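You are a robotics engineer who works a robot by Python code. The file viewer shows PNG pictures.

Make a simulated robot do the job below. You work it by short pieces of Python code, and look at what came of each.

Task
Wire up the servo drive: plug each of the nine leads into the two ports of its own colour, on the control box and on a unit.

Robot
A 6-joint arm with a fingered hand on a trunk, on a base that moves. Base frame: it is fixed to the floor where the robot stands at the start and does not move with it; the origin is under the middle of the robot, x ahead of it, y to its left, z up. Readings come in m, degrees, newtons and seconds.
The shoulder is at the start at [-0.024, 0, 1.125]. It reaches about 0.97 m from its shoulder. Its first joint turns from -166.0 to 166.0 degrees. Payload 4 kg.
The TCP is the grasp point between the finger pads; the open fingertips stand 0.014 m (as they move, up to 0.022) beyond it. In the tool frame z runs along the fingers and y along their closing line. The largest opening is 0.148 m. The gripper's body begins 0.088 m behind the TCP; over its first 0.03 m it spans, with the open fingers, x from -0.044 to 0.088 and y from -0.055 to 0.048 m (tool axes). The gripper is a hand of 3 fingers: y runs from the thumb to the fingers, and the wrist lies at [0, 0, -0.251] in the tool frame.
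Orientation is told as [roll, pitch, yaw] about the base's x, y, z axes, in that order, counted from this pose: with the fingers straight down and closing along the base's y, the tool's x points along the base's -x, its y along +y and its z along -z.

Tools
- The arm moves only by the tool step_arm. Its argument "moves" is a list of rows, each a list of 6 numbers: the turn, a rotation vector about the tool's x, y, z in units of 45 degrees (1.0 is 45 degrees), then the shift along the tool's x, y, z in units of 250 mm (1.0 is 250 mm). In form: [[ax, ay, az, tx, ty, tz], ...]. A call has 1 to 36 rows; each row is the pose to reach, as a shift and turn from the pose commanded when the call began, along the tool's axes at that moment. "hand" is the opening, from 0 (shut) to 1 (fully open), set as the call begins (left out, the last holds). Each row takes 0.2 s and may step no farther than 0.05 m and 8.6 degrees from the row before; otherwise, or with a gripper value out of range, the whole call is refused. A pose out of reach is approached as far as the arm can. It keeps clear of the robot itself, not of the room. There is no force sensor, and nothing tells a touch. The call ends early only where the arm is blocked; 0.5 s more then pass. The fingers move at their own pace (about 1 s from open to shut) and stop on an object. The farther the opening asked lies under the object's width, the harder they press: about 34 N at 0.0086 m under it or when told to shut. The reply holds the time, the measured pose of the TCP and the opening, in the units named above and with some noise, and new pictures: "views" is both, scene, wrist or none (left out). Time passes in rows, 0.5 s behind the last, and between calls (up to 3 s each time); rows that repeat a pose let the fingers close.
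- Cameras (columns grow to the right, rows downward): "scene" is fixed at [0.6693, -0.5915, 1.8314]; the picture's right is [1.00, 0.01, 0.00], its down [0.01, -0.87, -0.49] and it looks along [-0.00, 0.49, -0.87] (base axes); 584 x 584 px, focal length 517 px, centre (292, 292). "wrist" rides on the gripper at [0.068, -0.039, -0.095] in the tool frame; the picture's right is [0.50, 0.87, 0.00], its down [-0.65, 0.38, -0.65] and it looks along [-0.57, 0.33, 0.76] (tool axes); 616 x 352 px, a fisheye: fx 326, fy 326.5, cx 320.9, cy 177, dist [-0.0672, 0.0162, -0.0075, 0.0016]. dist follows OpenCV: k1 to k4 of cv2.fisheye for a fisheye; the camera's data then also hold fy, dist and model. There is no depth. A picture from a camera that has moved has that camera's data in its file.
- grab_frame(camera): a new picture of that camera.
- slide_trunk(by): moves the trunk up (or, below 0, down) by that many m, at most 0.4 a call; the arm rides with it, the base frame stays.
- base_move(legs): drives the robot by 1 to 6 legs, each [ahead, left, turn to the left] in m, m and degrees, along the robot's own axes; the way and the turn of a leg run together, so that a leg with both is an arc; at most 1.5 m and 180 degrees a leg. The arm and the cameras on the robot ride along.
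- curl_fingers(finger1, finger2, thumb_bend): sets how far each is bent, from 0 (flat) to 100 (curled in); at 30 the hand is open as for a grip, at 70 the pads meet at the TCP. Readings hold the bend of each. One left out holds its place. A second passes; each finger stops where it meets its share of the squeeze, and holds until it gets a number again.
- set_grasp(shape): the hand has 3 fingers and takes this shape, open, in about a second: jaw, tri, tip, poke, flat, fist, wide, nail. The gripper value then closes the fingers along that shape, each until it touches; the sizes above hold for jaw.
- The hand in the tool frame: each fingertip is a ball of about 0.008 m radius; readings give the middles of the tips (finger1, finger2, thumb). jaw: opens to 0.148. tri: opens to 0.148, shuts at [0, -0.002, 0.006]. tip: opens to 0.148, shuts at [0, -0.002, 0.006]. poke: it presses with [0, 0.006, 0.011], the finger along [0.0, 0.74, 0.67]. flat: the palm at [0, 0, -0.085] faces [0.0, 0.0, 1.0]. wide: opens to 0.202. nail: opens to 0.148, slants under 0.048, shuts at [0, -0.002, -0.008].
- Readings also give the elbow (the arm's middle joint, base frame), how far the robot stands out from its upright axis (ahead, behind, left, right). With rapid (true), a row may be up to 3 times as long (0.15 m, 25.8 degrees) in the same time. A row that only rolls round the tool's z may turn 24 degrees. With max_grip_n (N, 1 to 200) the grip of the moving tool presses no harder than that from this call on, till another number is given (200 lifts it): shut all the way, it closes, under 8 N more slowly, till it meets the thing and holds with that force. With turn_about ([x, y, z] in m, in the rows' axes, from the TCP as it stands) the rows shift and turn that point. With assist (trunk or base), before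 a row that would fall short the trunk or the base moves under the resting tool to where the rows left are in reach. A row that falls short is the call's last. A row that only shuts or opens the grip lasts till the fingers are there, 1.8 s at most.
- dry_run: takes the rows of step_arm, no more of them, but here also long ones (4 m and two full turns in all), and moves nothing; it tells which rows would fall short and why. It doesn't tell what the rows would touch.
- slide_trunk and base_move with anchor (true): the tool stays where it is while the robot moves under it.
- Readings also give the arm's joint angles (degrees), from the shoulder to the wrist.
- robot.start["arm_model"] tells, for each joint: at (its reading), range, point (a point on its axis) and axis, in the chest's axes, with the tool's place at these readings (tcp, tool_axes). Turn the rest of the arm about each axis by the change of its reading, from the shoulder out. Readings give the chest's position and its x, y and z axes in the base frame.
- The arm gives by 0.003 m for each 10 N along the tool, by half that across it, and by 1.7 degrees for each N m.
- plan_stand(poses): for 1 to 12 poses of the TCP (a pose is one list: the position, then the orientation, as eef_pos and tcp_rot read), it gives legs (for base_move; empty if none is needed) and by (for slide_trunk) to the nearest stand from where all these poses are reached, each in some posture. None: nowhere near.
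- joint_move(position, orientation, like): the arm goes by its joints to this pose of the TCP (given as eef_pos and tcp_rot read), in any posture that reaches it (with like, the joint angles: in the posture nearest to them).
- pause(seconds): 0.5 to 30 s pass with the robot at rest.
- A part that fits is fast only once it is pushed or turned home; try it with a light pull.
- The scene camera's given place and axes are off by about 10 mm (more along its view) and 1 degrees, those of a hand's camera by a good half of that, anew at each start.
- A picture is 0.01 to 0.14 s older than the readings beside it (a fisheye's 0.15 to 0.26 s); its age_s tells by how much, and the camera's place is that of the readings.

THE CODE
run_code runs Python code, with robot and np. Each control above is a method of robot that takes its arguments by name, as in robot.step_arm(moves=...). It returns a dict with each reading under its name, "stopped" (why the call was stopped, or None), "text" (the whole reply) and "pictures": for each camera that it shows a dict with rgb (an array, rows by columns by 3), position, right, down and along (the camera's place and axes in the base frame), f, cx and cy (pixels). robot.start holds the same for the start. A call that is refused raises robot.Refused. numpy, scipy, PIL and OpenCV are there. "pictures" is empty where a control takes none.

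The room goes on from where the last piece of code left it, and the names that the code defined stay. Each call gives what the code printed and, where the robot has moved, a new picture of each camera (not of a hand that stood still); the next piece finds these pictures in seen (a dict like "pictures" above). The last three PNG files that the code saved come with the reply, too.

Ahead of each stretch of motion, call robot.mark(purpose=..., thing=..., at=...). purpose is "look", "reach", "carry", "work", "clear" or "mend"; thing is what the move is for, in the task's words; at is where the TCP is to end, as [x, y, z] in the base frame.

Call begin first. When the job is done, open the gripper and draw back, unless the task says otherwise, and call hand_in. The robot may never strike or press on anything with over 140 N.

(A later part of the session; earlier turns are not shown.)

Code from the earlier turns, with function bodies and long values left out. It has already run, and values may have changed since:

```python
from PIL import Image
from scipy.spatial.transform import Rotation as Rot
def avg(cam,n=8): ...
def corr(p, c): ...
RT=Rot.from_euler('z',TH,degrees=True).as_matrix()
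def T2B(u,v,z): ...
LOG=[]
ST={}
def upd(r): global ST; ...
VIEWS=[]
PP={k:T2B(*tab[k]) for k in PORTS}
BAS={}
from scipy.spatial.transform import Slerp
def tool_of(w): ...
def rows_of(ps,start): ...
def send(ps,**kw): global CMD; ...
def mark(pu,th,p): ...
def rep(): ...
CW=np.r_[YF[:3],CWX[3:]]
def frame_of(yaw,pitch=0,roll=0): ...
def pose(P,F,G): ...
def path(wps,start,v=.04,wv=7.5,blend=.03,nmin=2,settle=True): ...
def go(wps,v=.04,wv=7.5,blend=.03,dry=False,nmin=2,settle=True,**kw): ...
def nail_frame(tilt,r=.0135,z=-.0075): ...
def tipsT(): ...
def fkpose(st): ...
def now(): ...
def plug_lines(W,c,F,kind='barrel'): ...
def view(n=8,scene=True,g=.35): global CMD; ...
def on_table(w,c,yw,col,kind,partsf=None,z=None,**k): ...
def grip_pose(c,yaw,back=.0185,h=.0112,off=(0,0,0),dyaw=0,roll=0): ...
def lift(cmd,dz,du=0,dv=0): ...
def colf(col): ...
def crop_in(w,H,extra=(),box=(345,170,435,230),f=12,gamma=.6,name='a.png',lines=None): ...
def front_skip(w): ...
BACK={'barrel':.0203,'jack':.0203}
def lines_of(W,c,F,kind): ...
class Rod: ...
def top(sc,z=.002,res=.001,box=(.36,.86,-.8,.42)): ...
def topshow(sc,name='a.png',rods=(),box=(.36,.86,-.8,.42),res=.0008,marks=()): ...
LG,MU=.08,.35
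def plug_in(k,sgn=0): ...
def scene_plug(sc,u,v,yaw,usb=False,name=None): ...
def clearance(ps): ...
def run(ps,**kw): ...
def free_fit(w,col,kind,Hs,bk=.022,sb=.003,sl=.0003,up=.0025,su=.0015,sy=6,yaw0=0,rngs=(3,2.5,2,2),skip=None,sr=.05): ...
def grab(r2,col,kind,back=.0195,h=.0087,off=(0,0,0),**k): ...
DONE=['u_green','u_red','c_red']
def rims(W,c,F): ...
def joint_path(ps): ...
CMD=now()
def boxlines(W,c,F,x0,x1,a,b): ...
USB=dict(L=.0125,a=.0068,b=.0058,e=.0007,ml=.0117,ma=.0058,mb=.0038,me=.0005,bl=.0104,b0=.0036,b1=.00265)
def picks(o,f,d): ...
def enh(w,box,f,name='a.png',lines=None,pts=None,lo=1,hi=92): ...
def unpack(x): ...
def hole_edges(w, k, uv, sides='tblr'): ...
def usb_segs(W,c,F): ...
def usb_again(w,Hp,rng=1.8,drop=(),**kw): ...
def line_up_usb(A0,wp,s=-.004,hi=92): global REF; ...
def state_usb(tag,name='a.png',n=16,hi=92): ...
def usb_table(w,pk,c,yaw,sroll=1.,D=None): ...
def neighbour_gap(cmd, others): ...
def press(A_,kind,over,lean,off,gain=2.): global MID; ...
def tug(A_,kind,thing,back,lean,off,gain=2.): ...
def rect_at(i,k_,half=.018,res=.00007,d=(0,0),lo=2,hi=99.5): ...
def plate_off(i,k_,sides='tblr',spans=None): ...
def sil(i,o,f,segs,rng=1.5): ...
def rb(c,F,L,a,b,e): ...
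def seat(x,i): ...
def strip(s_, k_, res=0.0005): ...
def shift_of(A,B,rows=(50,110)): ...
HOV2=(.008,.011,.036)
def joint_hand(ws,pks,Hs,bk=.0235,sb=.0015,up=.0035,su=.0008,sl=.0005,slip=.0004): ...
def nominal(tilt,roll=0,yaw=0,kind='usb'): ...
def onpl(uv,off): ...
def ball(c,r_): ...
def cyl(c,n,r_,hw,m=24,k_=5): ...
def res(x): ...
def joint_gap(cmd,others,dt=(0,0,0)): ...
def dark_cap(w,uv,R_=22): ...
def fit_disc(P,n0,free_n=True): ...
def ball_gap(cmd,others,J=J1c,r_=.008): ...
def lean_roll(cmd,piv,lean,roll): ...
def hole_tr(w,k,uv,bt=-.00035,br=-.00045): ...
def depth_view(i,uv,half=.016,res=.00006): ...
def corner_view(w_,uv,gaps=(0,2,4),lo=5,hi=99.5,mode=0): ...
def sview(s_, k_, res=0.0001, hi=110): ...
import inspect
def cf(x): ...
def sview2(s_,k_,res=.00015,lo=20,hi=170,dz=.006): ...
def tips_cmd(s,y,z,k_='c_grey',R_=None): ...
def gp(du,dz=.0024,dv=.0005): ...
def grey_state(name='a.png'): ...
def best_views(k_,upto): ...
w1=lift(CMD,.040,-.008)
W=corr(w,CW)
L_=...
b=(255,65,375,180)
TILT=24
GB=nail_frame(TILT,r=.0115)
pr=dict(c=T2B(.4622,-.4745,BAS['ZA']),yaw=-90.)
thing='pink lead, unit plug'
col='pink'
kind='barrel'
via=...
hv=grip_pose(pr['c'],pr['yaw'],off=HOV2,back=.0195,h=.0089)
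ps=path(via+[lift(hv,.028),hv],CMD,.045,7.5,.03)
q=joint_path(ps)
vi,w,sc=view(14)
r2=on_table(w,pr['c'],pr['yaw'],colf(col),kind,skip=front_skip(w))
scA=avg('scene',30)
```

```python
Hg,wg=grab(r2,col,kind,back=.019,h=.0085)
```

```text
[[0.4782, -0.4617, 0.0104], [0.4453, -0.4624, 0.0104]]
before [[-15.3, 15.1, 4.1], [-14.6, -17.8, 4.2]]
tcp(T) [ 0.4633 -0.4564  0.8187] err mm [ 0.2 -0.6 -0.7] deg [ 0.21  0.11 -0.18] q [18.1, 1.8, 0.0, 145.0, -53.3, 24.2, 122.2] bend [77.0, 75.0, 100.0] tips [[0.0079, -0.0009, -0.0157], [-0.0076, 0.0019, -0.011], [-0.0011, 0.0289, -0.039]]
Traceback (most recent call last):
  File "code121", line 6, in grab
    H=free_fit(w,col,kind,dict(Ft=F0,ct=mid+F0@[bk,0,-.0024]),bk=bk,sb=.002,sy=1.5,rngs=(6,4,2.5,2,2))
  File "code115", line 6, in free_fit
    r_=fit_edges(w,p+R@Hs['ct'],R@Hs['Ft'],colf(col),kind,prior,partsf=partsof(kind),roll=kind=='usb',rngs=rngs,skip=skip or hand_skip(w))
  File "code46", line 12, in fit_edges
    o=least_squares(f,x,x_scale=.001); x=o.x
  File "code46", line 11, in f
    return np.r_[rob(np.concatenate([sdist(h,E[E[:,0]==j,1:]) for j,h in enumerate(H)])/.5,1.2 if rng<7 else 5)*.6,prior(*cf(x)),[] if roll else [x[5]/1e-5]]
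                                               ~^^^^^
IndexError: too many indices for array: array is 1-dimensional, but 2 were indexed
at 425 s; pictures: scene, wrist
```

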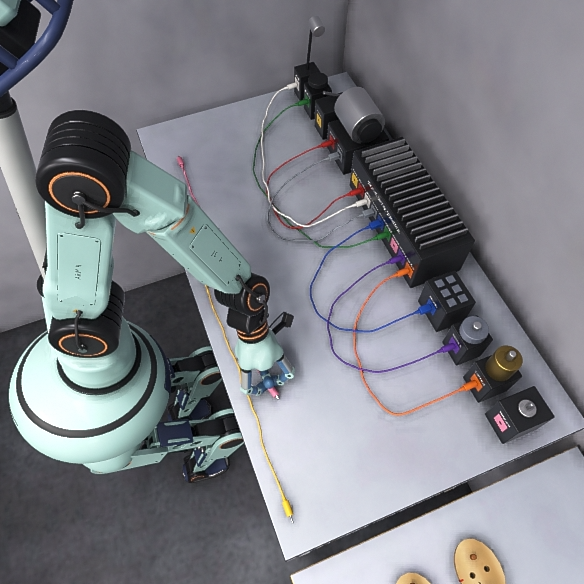

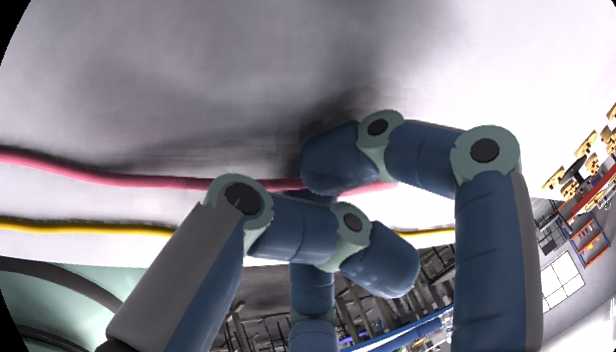

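```python
w=VIEWS[-1][0]; W=corr(w,CW); p,R=tool_of(w); mid=np.array(ST['fingertips'][:2]).mean(0); F0=nail_frame(TILT-1)[1]; ct=mid+F0@[.0223,0,-.0024]
b=(280,120,420,230); Image.fromarray(np.hstack([np.array(enh(w,b,6,None,hi=85)),np.array(enh(w,b,6,None,hi=85,lines=lines_of(W,p+R@ct,R@F0,kind)))])).save('a.png')
sc=avg('scene',10); Image.fromarray(top(sc,res=.0002,box=(.40,.53,-.54,-.40))).save('b.png'); print(tipsT())
for i in (135,142):
    print(VIEWS[i][0]['st']['fingertips'])
```

```text
[[0.4713, -0.4493, 0.0126], [0.4558, -0.4537, 0.0095]]
[[0.0085, 0.0012, -0.0136], [-0.0081, -0.0006, -0.0155], [0.0004, 0.0279, -0.0384]]
[[0.0093, 0.0007, -0.0136], [-0.0087, -0.0002, -0.0148], [0.0004, 0.0283, -0.0392]]
at 425 s; pictures: a.png, b.png
```

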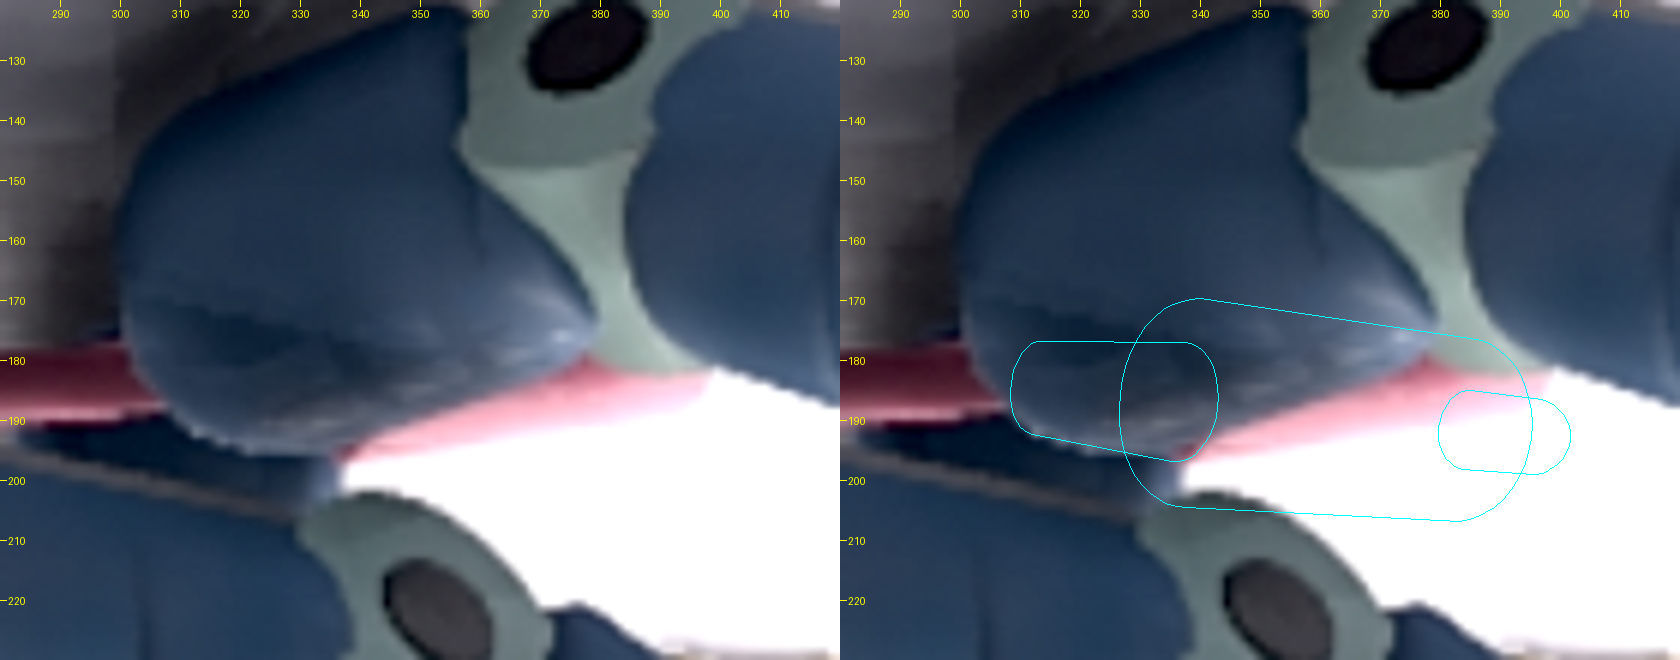

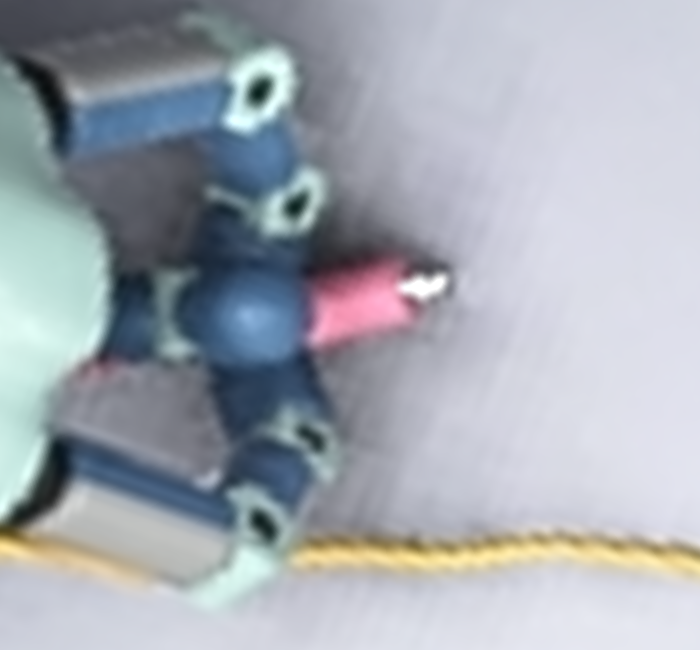

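```python
pr=dict(c=T2B(.469,-.474,BAS['ZA']),yaw=-79.)
hv=grip_pose(pr['c'],pr['yaw'],off=HOV2,back=.0195,h=.0089)
n0=lift(CMD,.0008); ps=[n0,n0]+path([lift(n0,.012),hv],n0,.014,5,.008,4); mark('mend',thing,grip_pose(pr['c'],pr['yaw'],back=.019,h=.009)[0])
send(ps,hand=.15,max_grip_n=28); upd(robot.curl_fingers(thumb_bend=100)); rep()
vi,w,sc=view(14); r2=on_table(w,pr['c'],pr['yaw'],colf(col),kind,skip=front_skip(w))
crop_in(w,r2,box=(240,80,380,180),f=8,lines=plug_lines(r2['W'],r2['c'],r2['F'],kind)+rims(r2['W'],r2['c'],r2['F']))
for s_ in LOG:
    if s_.get('bend') and s_['bend'][2]==100 and s_['bend'][0]>=74 and s_['eef_pos'][2]<.83: print((np.array(s_['eef_pos'])@RT).round(4),round(fkpose(s_)[0][2],4),s_['bend'],s_['fingertips'][:2])
```

```text
tcp(T) [ 0.4773 -0.4585  0.8548] err mm [ 0.1 -0.1 -0.9] deg [ 0.09  0.06 -0.22] q [19.8, -4.9, 0.0, 144.2, -44.9, 24.2, 100.8] bend [70.0, 69.0, 95.0] tips [[0.0153, 0.0089, -0.0075], [-0.0174, 0.01, -0.0088], [0.0001, 0.0237, -0.0322]]
pink on table [ 0.4697 -0.4697  0.8262] -84.4 rms 0.56 n 75
[0.753  0.2587 0.8235] 0.821 [77.0, 76.0, 100.0] [[0.0081, 0.0, -0.0139], [-0.0093, 0.0003, -0.0128]]
[0.6903 0.2154 0.8224] 0.8216 [77.0, 77.0, 100.0] [[0.0081, 0.0014, -0.015], [-0.0085, 0.0018, -0.0146]]
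[ 0.7008 -0.3037  0.8217] 0.8226 [75.0, 75.0, 100.0] [[0.0105, 0.0017, -0.0119], [-0.0112, 0.0026, -0.0118]]
[ 0.7007 -0.3036  0.8217] 0.8224 [75.0, 75.0, 100.0] [[0.0105, 0.0017, -0.0119], [-0.0112, 0.0026, -0.0118]]
[ 0.7008 -0.2962  0.8189] 0.8204 [77.0, 77.0, 100.0] [[0.0079, -0.0002, -0.0157], [-0.007, -0.0003, -0.015]]
[ 0.7236 -0.3797  0.8197] 0.8187 [77.0, 77.0, 100.0] [[0.0078, 0.001, -0.0149], [-0.0083, 0.0003, -0.0153]]
[ 0.6208 -0.5452  0.8204] 0.8199 [77.0, 77.0, 100.0] [[0.008, 0.0008, -0.0146], [-0.0078, -0.0004, -0.0157]]
[0.6208 0.1141 0.8189] 0.8204 [77.0, 77.0, 100.0] [[0.0087, -0.0004, -0.014], [-0.0079, 0.0005, -0.0139]]
[ 0.7436 -0.4438  0.8195] 0.8203 [77.0, 77.0, 100.0] [[0.0085, 0.0008, -0.0142], [-0.0087, -0.0009, -0.0141]]
[ 0.7397 -0.346   0.8188] 0.8175 [75.0, 77.0, 100.0] [[0.0102, 0.002, -0.013], [-0.006, 0.0005, -0.0121]]
[ 0.6579 -0.5795  0.8199] 0.8201 [76.0, 76.0, 100.0] [[0.0091, 0.0011, -0.0137], [-0.0069, 0.0002, -0.0119]]
[ 0.6409 -0.2218  0.8195] 0.8199 [76.0, 76.0, 100.0] [[0.0086, 0.0014, -0.0124], [-0.008, -0.0004, -0.0138]]
[ 0.5896 -0.3696  0.82  ] 0.8201 [77.0, 77.0, 100.0] [[0.0085, 0.0012, -0.0136], [-0.0081, -0.0006, -0.0155]]
[ 0.5951 -0.1285  0.8208] 0.8189 [77.0, 77.0, 100.0] [[0.0093, 0.0007, -0.0136], [-0.0087, -0.0002, -0.0148]]
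[ 0.5572 -0.0355  0.8197] 0.8194 [77.0, 74.0, 100.0] [[0.0072, -0.0007, -0.0146], [-0.0083, 0.0043, -0.0088]]
[ 0.5559 -0.0558  0.8189] 0.8195 [77.0, 77.0, 100.0] [[0.0081, 0.0006, -0.0156], [-0.0079, -0.0005, -0.0165]]
[ 0.5725 -0.371   0.8192] 0.8196 [77.0, 77.0, 100.0] [[0.0081, 0.0013, -0.0145], [-0.0075, -0.0005, -0.0167]]
[ 0.4638 -0.4566  0.8189] 0.8193 [77.0, 75.0, 100.0] [[0.0079, -0.0009, -0.0157], [-0.0076, 0.0019, -0.011]]
at 428 s; pictures: scene, wrist, a.png
```

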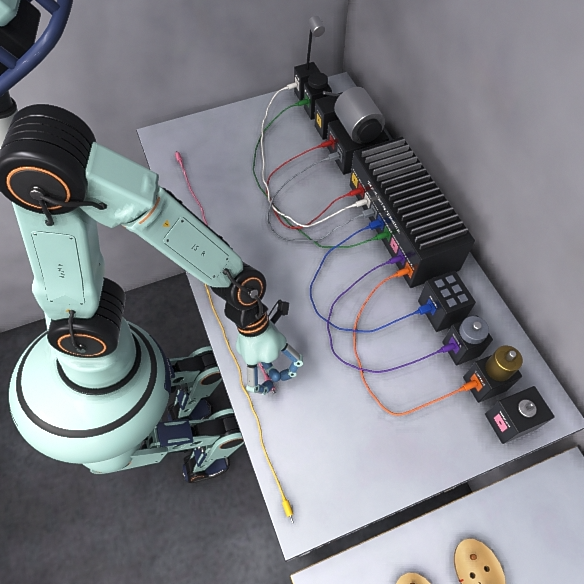

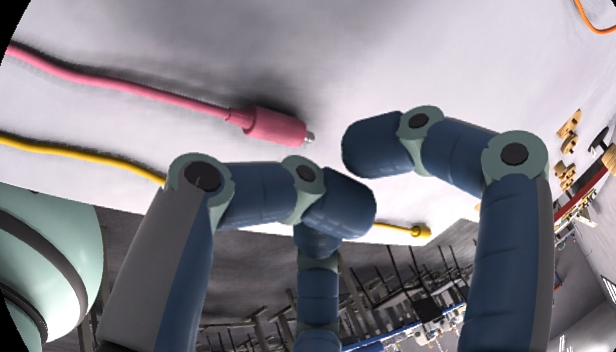

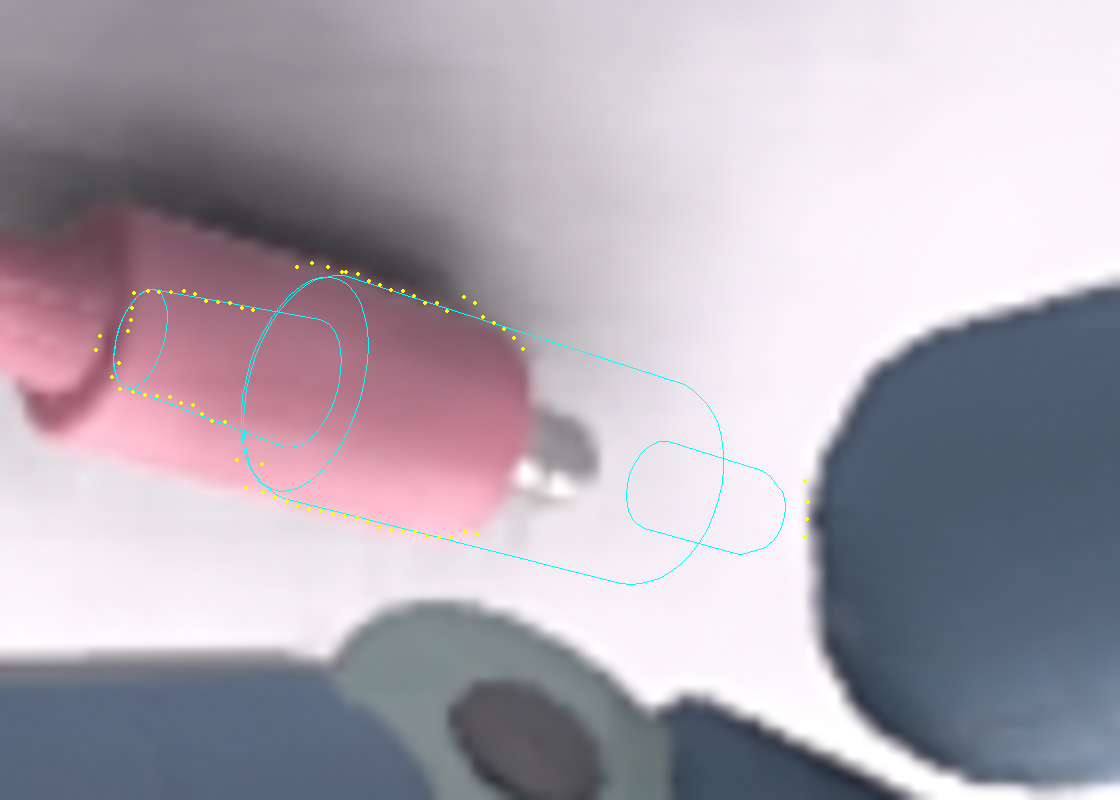

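```python
c0=r2['c']-frame_of(r2['yaw'])[:,0]*.0135
r2=on_table(w,c0,r2['yaw'],colf(col),kind); r2=on_table(w,r2['c'],r2['yaw'],colf(col),kind)
crop_in(w,r2,box=(205,80,345,180),f=8,lines=plug_lines(r2['W'],r2['c'],r2['F'],kind)+rims(r2['W'],r2['c'],r2['F']))
sc=avg('scene',10); Image.fromarray(top(sc,res=.0002,box=(.40,.53,-.54,-.40))).save('b.png')
```

```text
pink on table [ 0.4683 -0.4552  0.8262] -84.8 rms 0.46 n 140
pink on table [ 0.4683 -0.4552  0.8262] -84.8 rms 0.47 n 141
at 428 s; pictures: a.png, b.png
```

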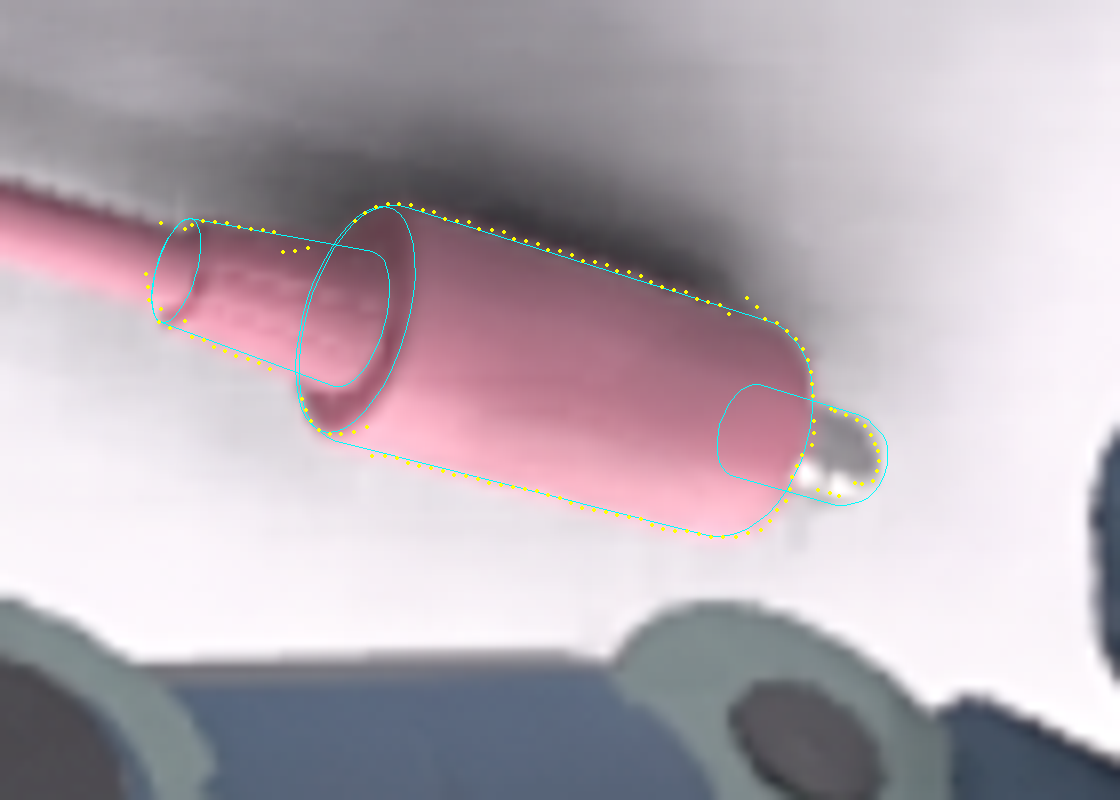

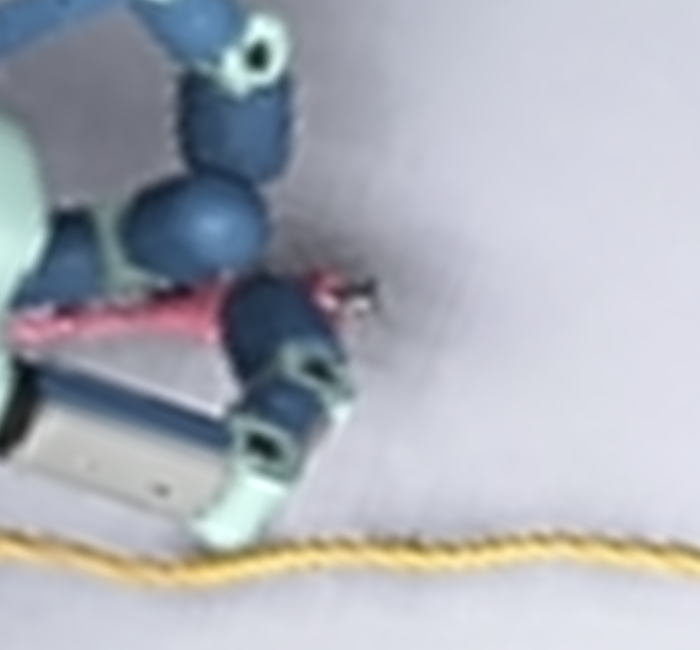

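```python
g=grip_pose(r2['c'],r2['yaw'],back=.0192,h=.009,off=(0,.0005,0)); ps=path([lift(g,.009),g],CMD,.012,7.5,.008,4); q=joint_path(ps); print(q[-1].round(1))
print(robot.dry_run(moves=rows_of(ps,CMD))['text'][:500]); print([ (j.get('at'),j.get('range')) for j in robot.start['arm_model']['joints']] if 'joints' in robot.start['arm_model'] else robot.start['arm_model'])
```

```text
min |j5| 24 max step [2. 1. 1. 2. 1. 6.] range [ 14.  -5. 144. -57.  24. 103.] [ 19.   0. 147. -46.  25. 125.] err 0.0
[ 13.7   0.4 147.  -57.1  24.1 124.9   0. ]
every row is in reach
fingertips at the last pose, as now bent (base frame): [[0.612, -0.223, 0.831], [0.583, -0.239, 0.831], [0.599, -0.233, 0.86]]
{'at': [25.12, 4.81, 0.0, 92.92, 3.33, 75.38, -115.78], 'range': [[-164.0, 164.0], [-84.0, 118.0], [0.0, 0.0], [2.0, 147.0], [-164.0, 164.0], [-115.0, 115.0], [-172.0, 172.0]], 'point': [[0.03, 0.0, -0.1675], [0.03, 0.0, 0.0], [0.0385, -0.004, 0.1119], [0.0927, -0.0294, 0.3699], [0.1966, -0.0781, 0.3927], [0.4074, -0.177, 0.3611], [0.4167, -0.177, 0.2917]], 'axis': [[0.0, 0.0, -1.0], [0.4246, 0.9054, 0.0], [0.0, 0.0, 0.0], [0.4246, 0.9054, 0.0], [0.8972, -0.4207, -0.1345], [0.4309, 0.9006, 0.0576], [0.1327, -0.0001, -0.9912]], 'slides': [False, False, False, False, False, False, False], 'tcp': [0.4407, -0.177, 0.1126], 'tool_axes': [[-0.9912, -0.0002, -0.1327], [-0.0001, 1.0, -0.0001], [0.1327, -0.0001, -0.9912]]}
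at 428 s; pictures: scene, wrist
```

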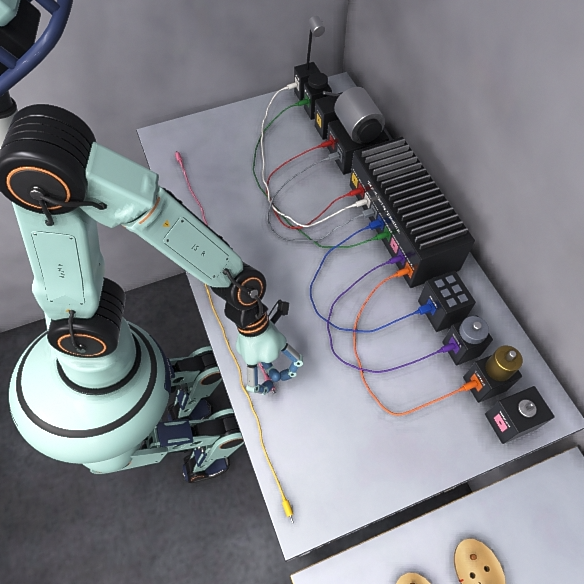

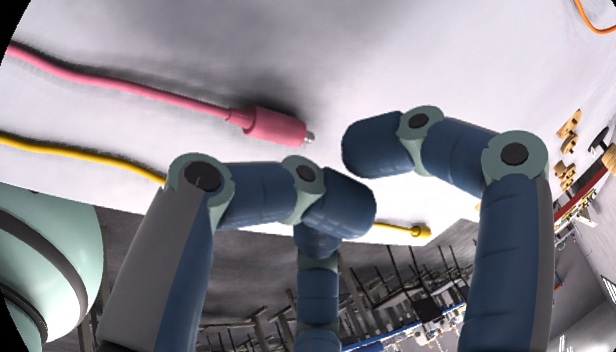

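```python
run(ps); vi,w,sc=view(14,False); rep(); p,R=now()
print('before',[((p+R@np.array(t)-r2['c'])@frame_of(r2['yaw'])*1000).round(1).tolist() for t in ST['fingertips'][:2]],tipsT())
W=corr(w,CW); enh(w,(270,120,420,230),8,'a.png',hi=85,lines=lines_of(W,r2['c'],r2['F'],kind))
```

```text
tcp(T) [ 0.4678 -0.434   0.8199] err mm [ 0.6 -0.1  0.1] deg [-0.06 -0.01  0.16] q [13.8, 0.4, 0.0, 146.9, -57.3, 24.0, 124.7] bend [70.0, 69.0, 100.0] tips [[0.0153, 0.0089, -0.0075], [-0.0174, 0.01, -0.0088], [0.0004, 0.0279, -0.0391]]
before [[-16.1, 16.7, 4.1], [-15.5, -16.0, 5.8]] [[0.4835, -0.4376, 0.0104], [0.451, -0.4412, 0.012]]
at 430 s; pictures: scene, wrist, a.png
```

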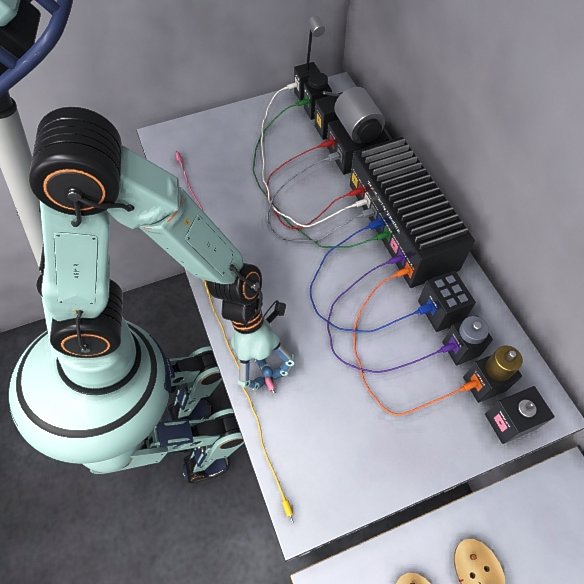

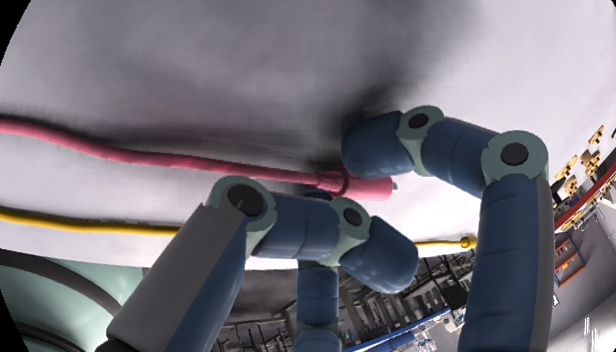

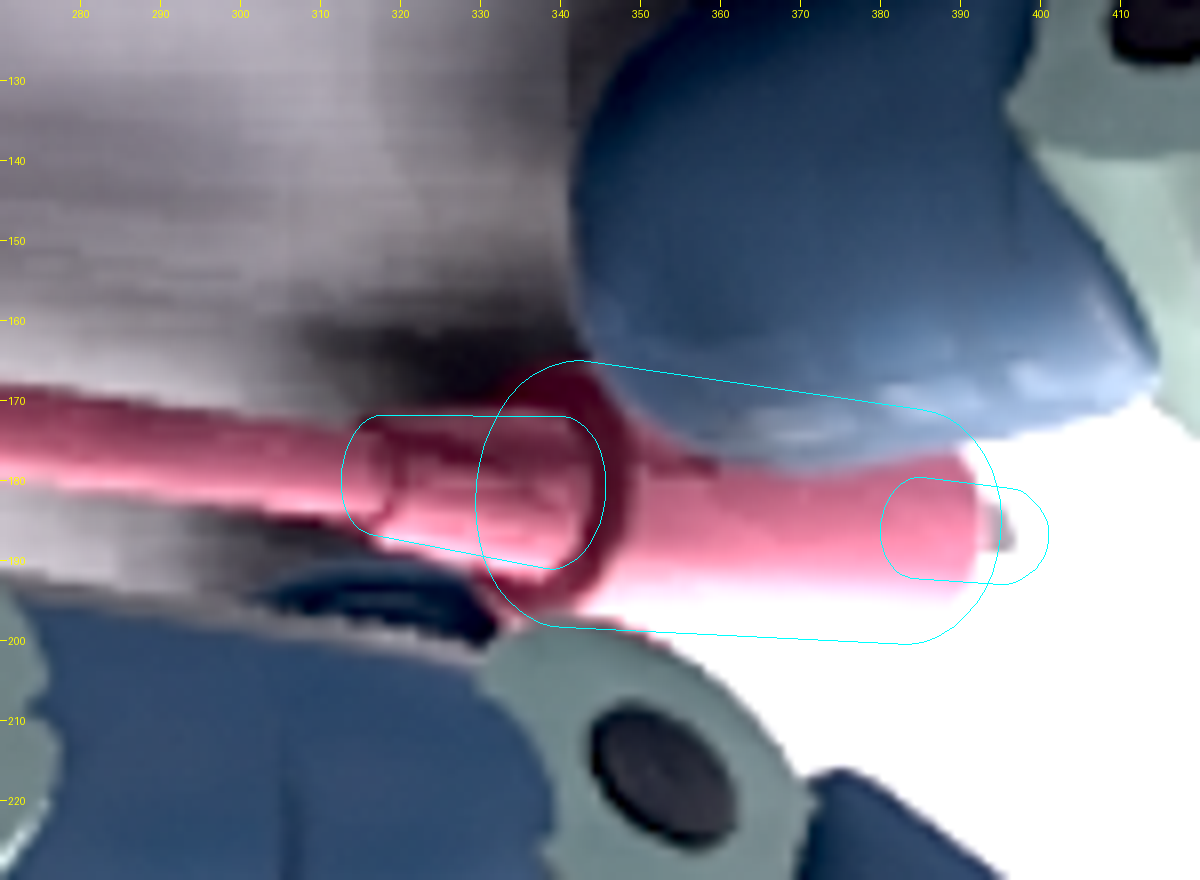

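```python
def close_fit(col,kind):
    upd(robot.curl_fingers(finger1=100,finger2=100)); rep()
    vi,w,sc=view(14,False,None); mid=np.array(ST['fingertips'][:2]).mean(0); F0=nail_frame(TILT-1)[1]; bk=BACK[kind]+.002
    try:
        H=free_fit(w,col,kind,dict(Ft=F0,ct=mid+F0@[bk,0,-.0024]),bk=bk,sb=.002,sy=1.5,rngs=(6,4,2.5,2,2))
        crop_in(w,H,box=(330,155,440,235),f=9,gamma=.8,lines=lines_of(H['W'],H['c'],H['F'],kind))
    except Exception as e: print('fit failed',e); H=None; enh(w,(300,140,440,235),8,'a.png')
    return H,w
Hg,wg=close_fit(col,kind)
```

```text
tcp(T) [ 0.4679 -0.4341  0.8201] err mm [ 0.7 -0.2  0.2] deg [-0.06 -0.01  0.16] q [13.8, 0.3, 0.0, 146.9, -57.3, 24.0, 124.6] bend [75.0, 76.0, 100.0] tips [[0.0075, 0.0021, -0.0104], [-0.0088, -0.0021, -0.0131], [0.0004, 0.0279, -0.0391]]
free tip [-0.6 39.4  9.4] px [394.2 188.3] c rel. tips [22.5 -0.  -2. ] yaw 0.0 tilt 25.6 roll 0.0 rms 0.48 n 12 world [ 0.4689 -0.4517  0.8282] [-84.5  -1.5   0. ]
at 431 s; pictures: scene, wrist, a.png
```

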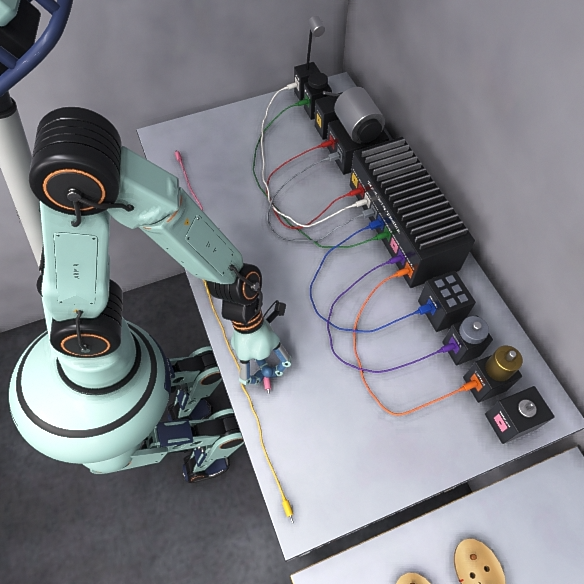

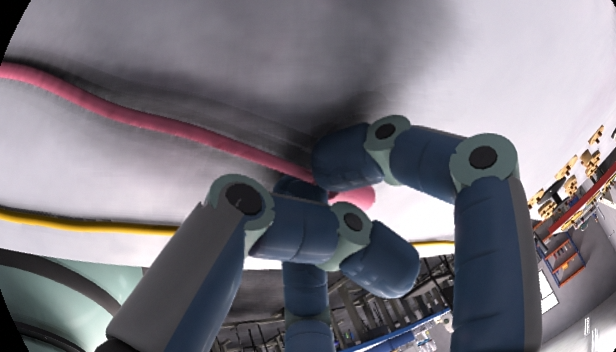

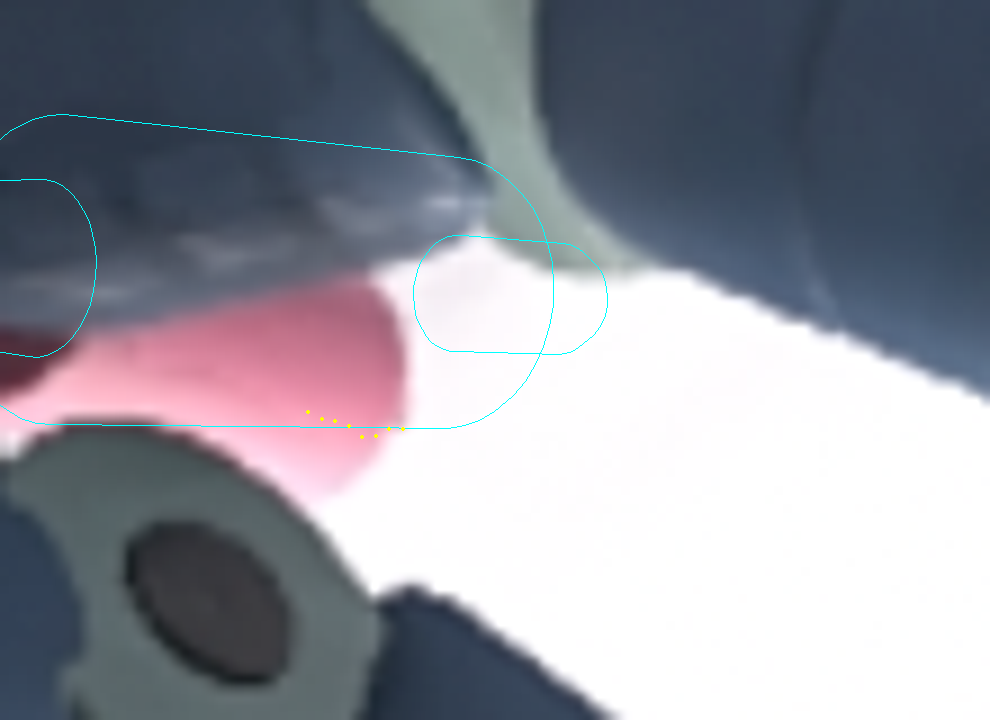

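```python
g=lift(CMD,.022,.008,-.006); ps=path([g],CMD,.01,7.5,0,4); joint_path(ps); mark('carry',thing,T2B(.80,-.70,.86)); run(ps,max_grip_n=13); rep()
vi,w,sc=view(14,False,None); enh(w,(280,130,440,235),8,'a.png')
```

```text
min |j5| 24 max step [0. 1. 1. 3. 1. 3.] range [ 14.  -3. 145. -56.  24. 114.] [ 15.   0. 147. -48.  27. 124.] err 0.0
tcp(T) [ 0.4745 -0.4399  0.8423] err mm [-0.7 -0.   0.5] deg [-0.06  0.    0.15] q [14.9, -3.0, 0.0, 144.8, -48.2, 26.8, 113.6] bend [75.0, 76.0, 100.0] tips [[0.0075, 0.0021, -0.0104], [-0.0097, -0.0019, -0.0135], [0.0002, 0.0267, -0.0412]]
at 433 s; pictures: scene, wrist, a.png
```

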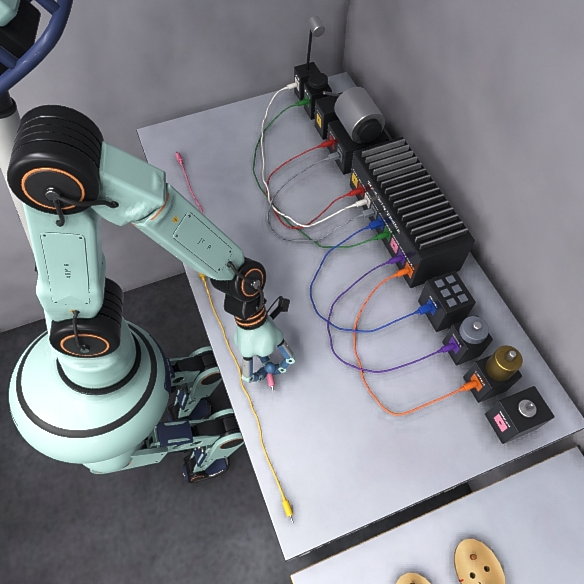

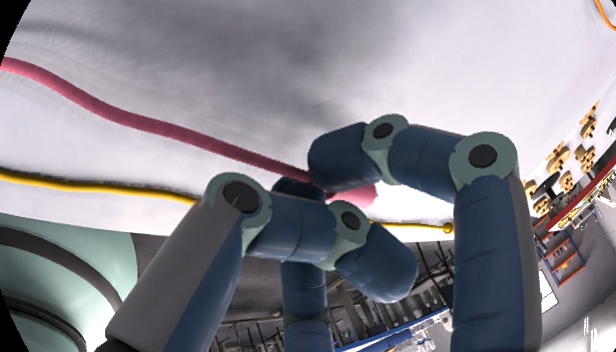

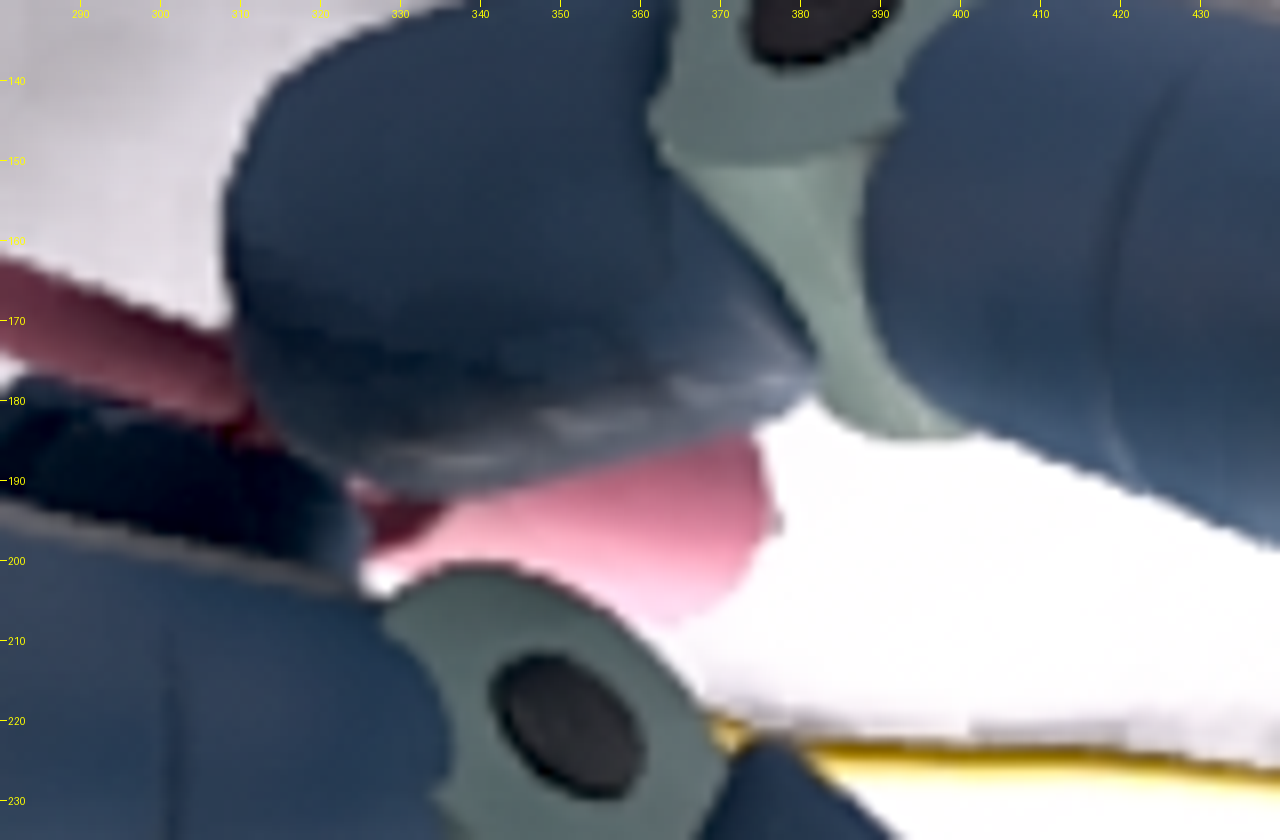

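```python
upd(robot.curl_fingers(finger1=100)); rep()
vi,w,sc=view(14,False,None); enh(w,(280,130,440,235),8,'a.png')
```

```text
tcp(T) [ 0.4744 -0.4399  0.8423] err mm [-0.8 -0.   0.4] deg [-0.06  0.01  0.16] q [14.9, -3.0, 0.0, 144.8, -48.2, 26.9, 113.7] bend [75.0, 75.0, 100.0] tips [[0.0061, 0.0023, -0.0084], [-0.0109, -0.001, -0.0114], [0.0006, 0.0279, -0.0411]]
at 434 s; pictures: scene, wrist, a.png
```

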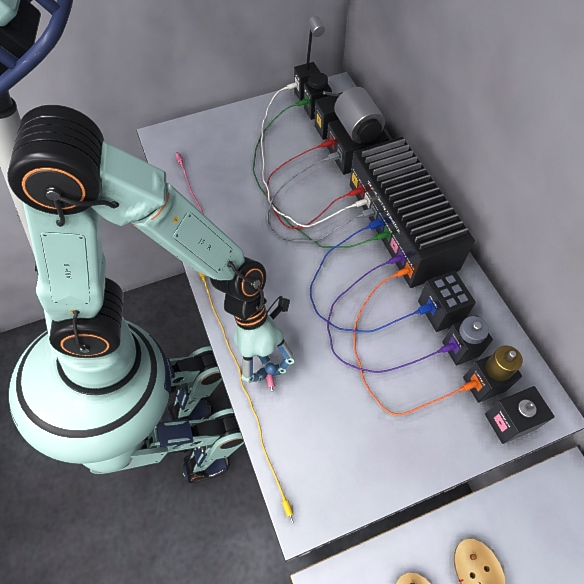

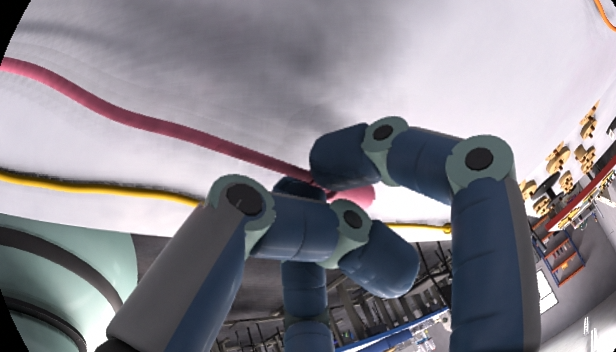

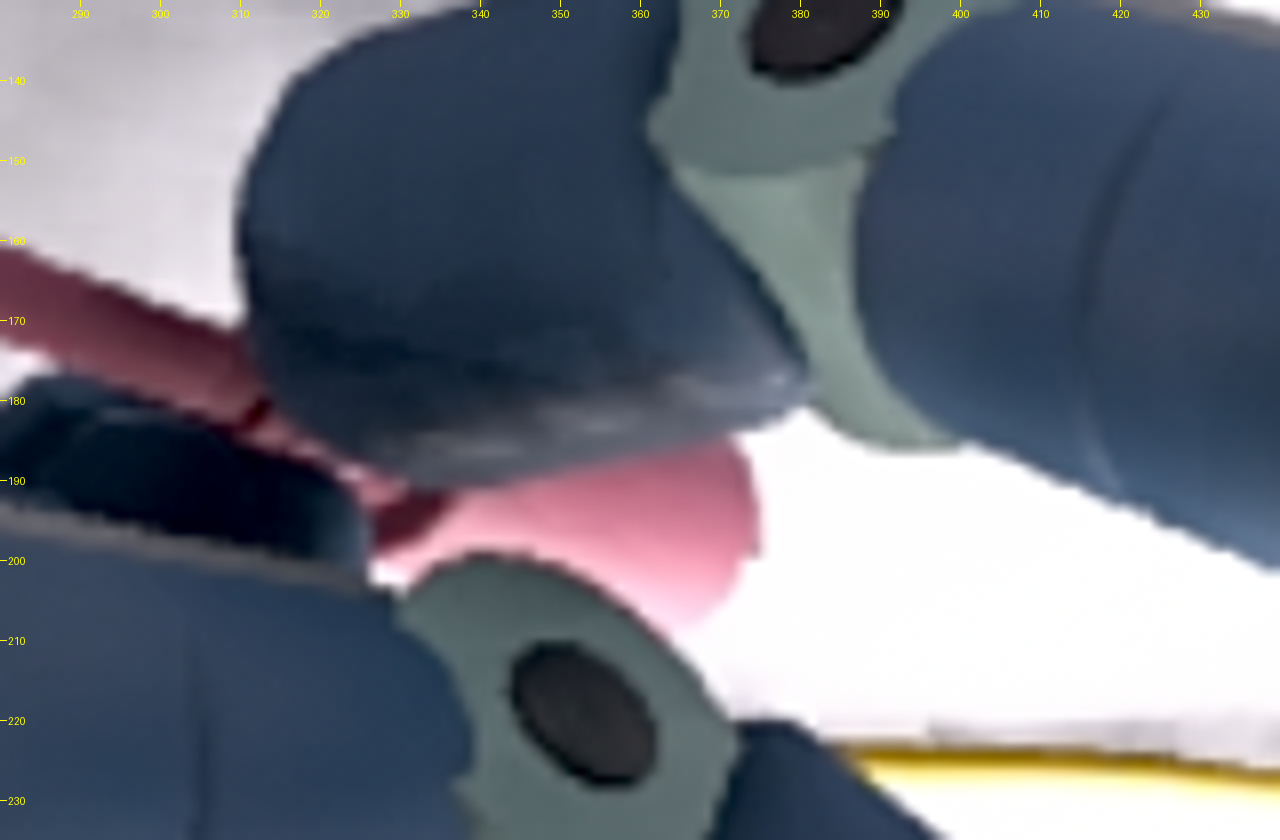

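```python
cl=T2B(.555,-.585,BAS['ZA']); g=grip_pose(cl,-52,back=.019,h=.0098)
ps=path([lift(g,.024,-.02,.03),lift(g,.012),g],CMD,.035,7,.015); clearance(ps); joint_path(ps); mark('mend',thing,g[0]); run(ps)
p,R=CMD; mid=np.array(ST['fingertips'][:2]).mean(0); yw=-66.; pr=dict(c=np.r_[(p+R@mid+frame_of(yw)[:,0]*.0215)[:2],BAS['ZA']],yaw=yw)
hv=grip_pose(pr['c'],pr['yaw'],off=HOV2,back=.0195,h=.0089)
def mix(a,b,t): return a[0]+(b[0]-a[0])*t,Slerp([0,1],Rot.from_matrix([a[1],b[1]]))(t).as_matrix()
n0=CMD; up_=lift(n0,.034); ps=[n0,lift(n0,.002),lift(n0,.014),mix(up_,hv,.25),mix(up_,hv,.65),mix(up_,hv,.93),hv]
send(ps,hand=.15,max_grip_n=28); upd(robot.curl_fingers(thumb_bend=100)); rep()
vi,w,sc=view(14); r2=on_table(w,pr['c'],pr['yaw'],colf(col),kind,skip=front_skip(w))
crop_in(w,r2,box=(230,80,370,180),f=8,lines=plug_lines(r2['W'],r2['c'],r2['F'],kind)+rims(r2['W'],r2['c'],r2['F']))
```

```text
clear: box 0.246 table 0.003 wall 0.704 rows 10
min |j5| 5 max step [ 5.  4.  4. 29.  5. 37.] range [ 16.  -2. 132. -50.   5.   7.] [ 39.  11. 144.   9.  25. 112.] err 0.0
tcp(T) [ 0.5505 -0.569   0.8558] err mm [-0.7  0.7  0. ] deg [0.27 0.08 0.02] q [35.0, 7.5, 0.0, 127.1, -21.2, 16.9, 52.1] bend [69.0, 69.0, 96.0] tips [[0.0165, 0.0105, -0.0075], [-0.0162, 0.0104, -0.0086], [-0.0004, 0.0239, -0.0342]]
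pink on table [ 0.5496 -0.5867  0.8262] -65.5 rms 0.53 n 74
at 439 s; pictures: scene, wrist, a.png
```

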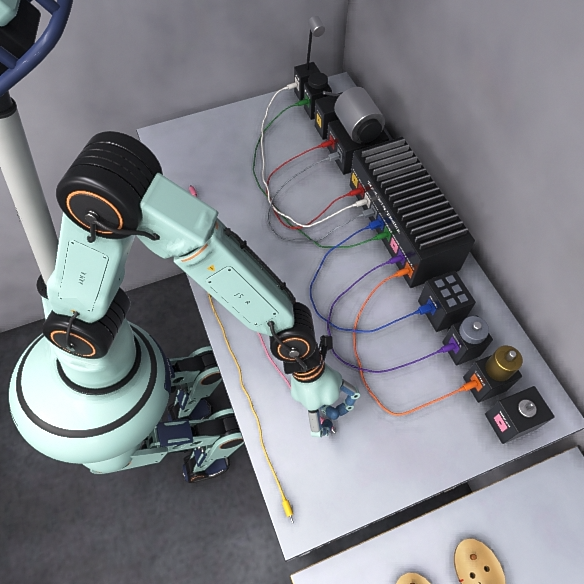

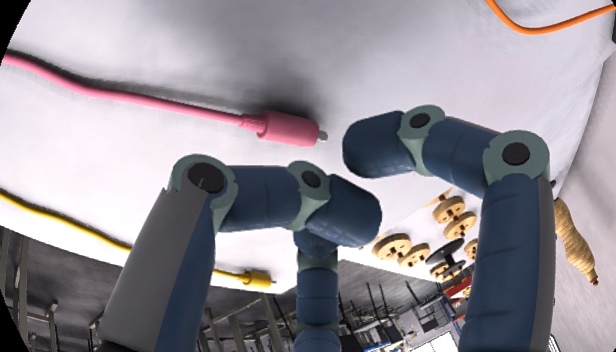

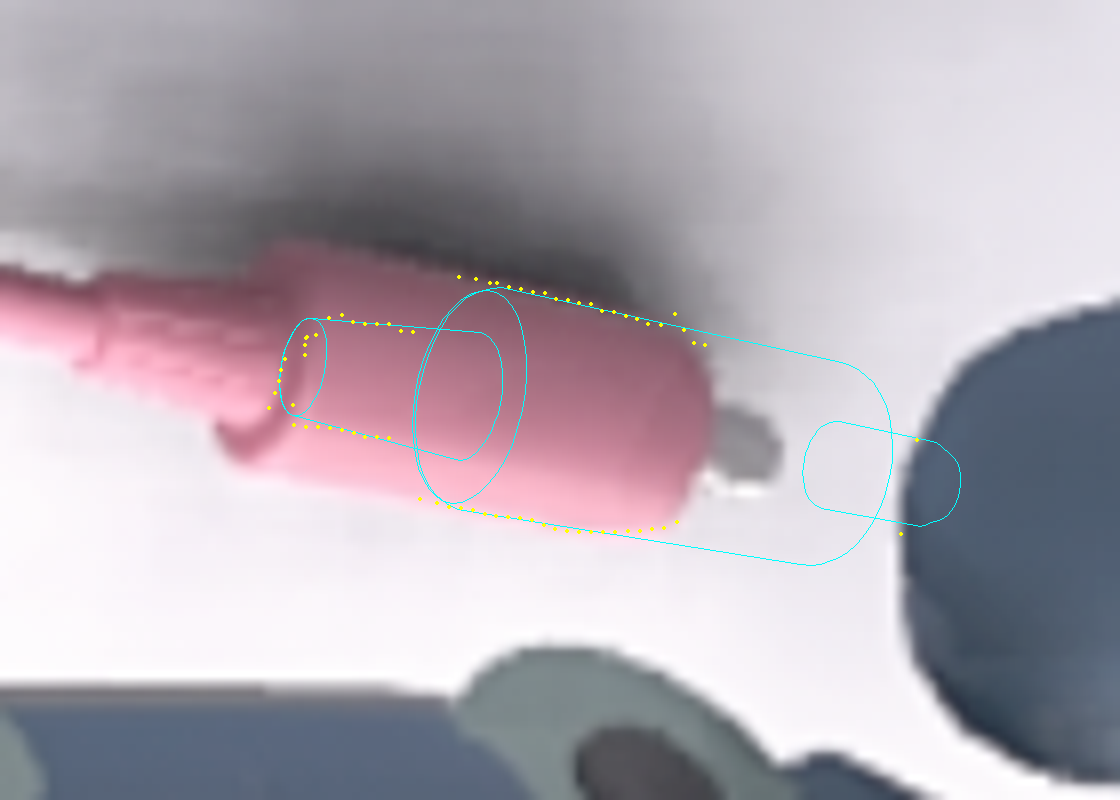

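```python
c0=r2['c']-frame_of(r2['yaw'])[:,0]*.0125
r2=on_table(w,c0,r2['yaw'],colf(col),kind); r2=on_table(w,r2['c'],r2['yaw'],colf(col),kind)
crop_in(w,r2,box=(215,80,355,180),f=8,lines=plug_lines(r2['W'],r2['c'],r2['F'],kind)+rims(r2['W'],r2['c'],r2['F']))
g=grip_pose(r2['c'],r2['yaw'],back=.0205,h=.0085); ps=path([lift(g,.009),g],CMD,.012,7.5,.008,4); q=joint_path(ps); print(q.round(0))
```

```text
pink on table [ 0.5443 -0.5745  0.8262] -66.6 rms 0.39 n 141
pink on table [ 0.5443 -0.5746  0.8262] -66.6 rms 0.39 n 141
min |j5| 11 max step [0. 1. 1. 5. 1. 6.] range [ 33.   8. 128. -42.  11.  54.] [ 35.  10. 132. -23.  16.  76.] err 0.0
[[ 35.   8. 128. -23.  16.  54.   0.]
 [ 34.   8. 129. -26.  15.  57.   0.]
 [ 34.   8. 130. -30.  14.  62.   0.]
 [ 34.   9. 131. -34.  13.  67.   0.]
 [ 33.   9. 132. -39.  12.  72.   0.]
 [ 33.  10. 132. -41.  11.  75.   0.]
 [ 33.  10. 132. -42.  11.  76.   0.]
 [ 33.  10. 132. -42.  11.  76.   0.]]
at 439 s; pictures: a.png
```

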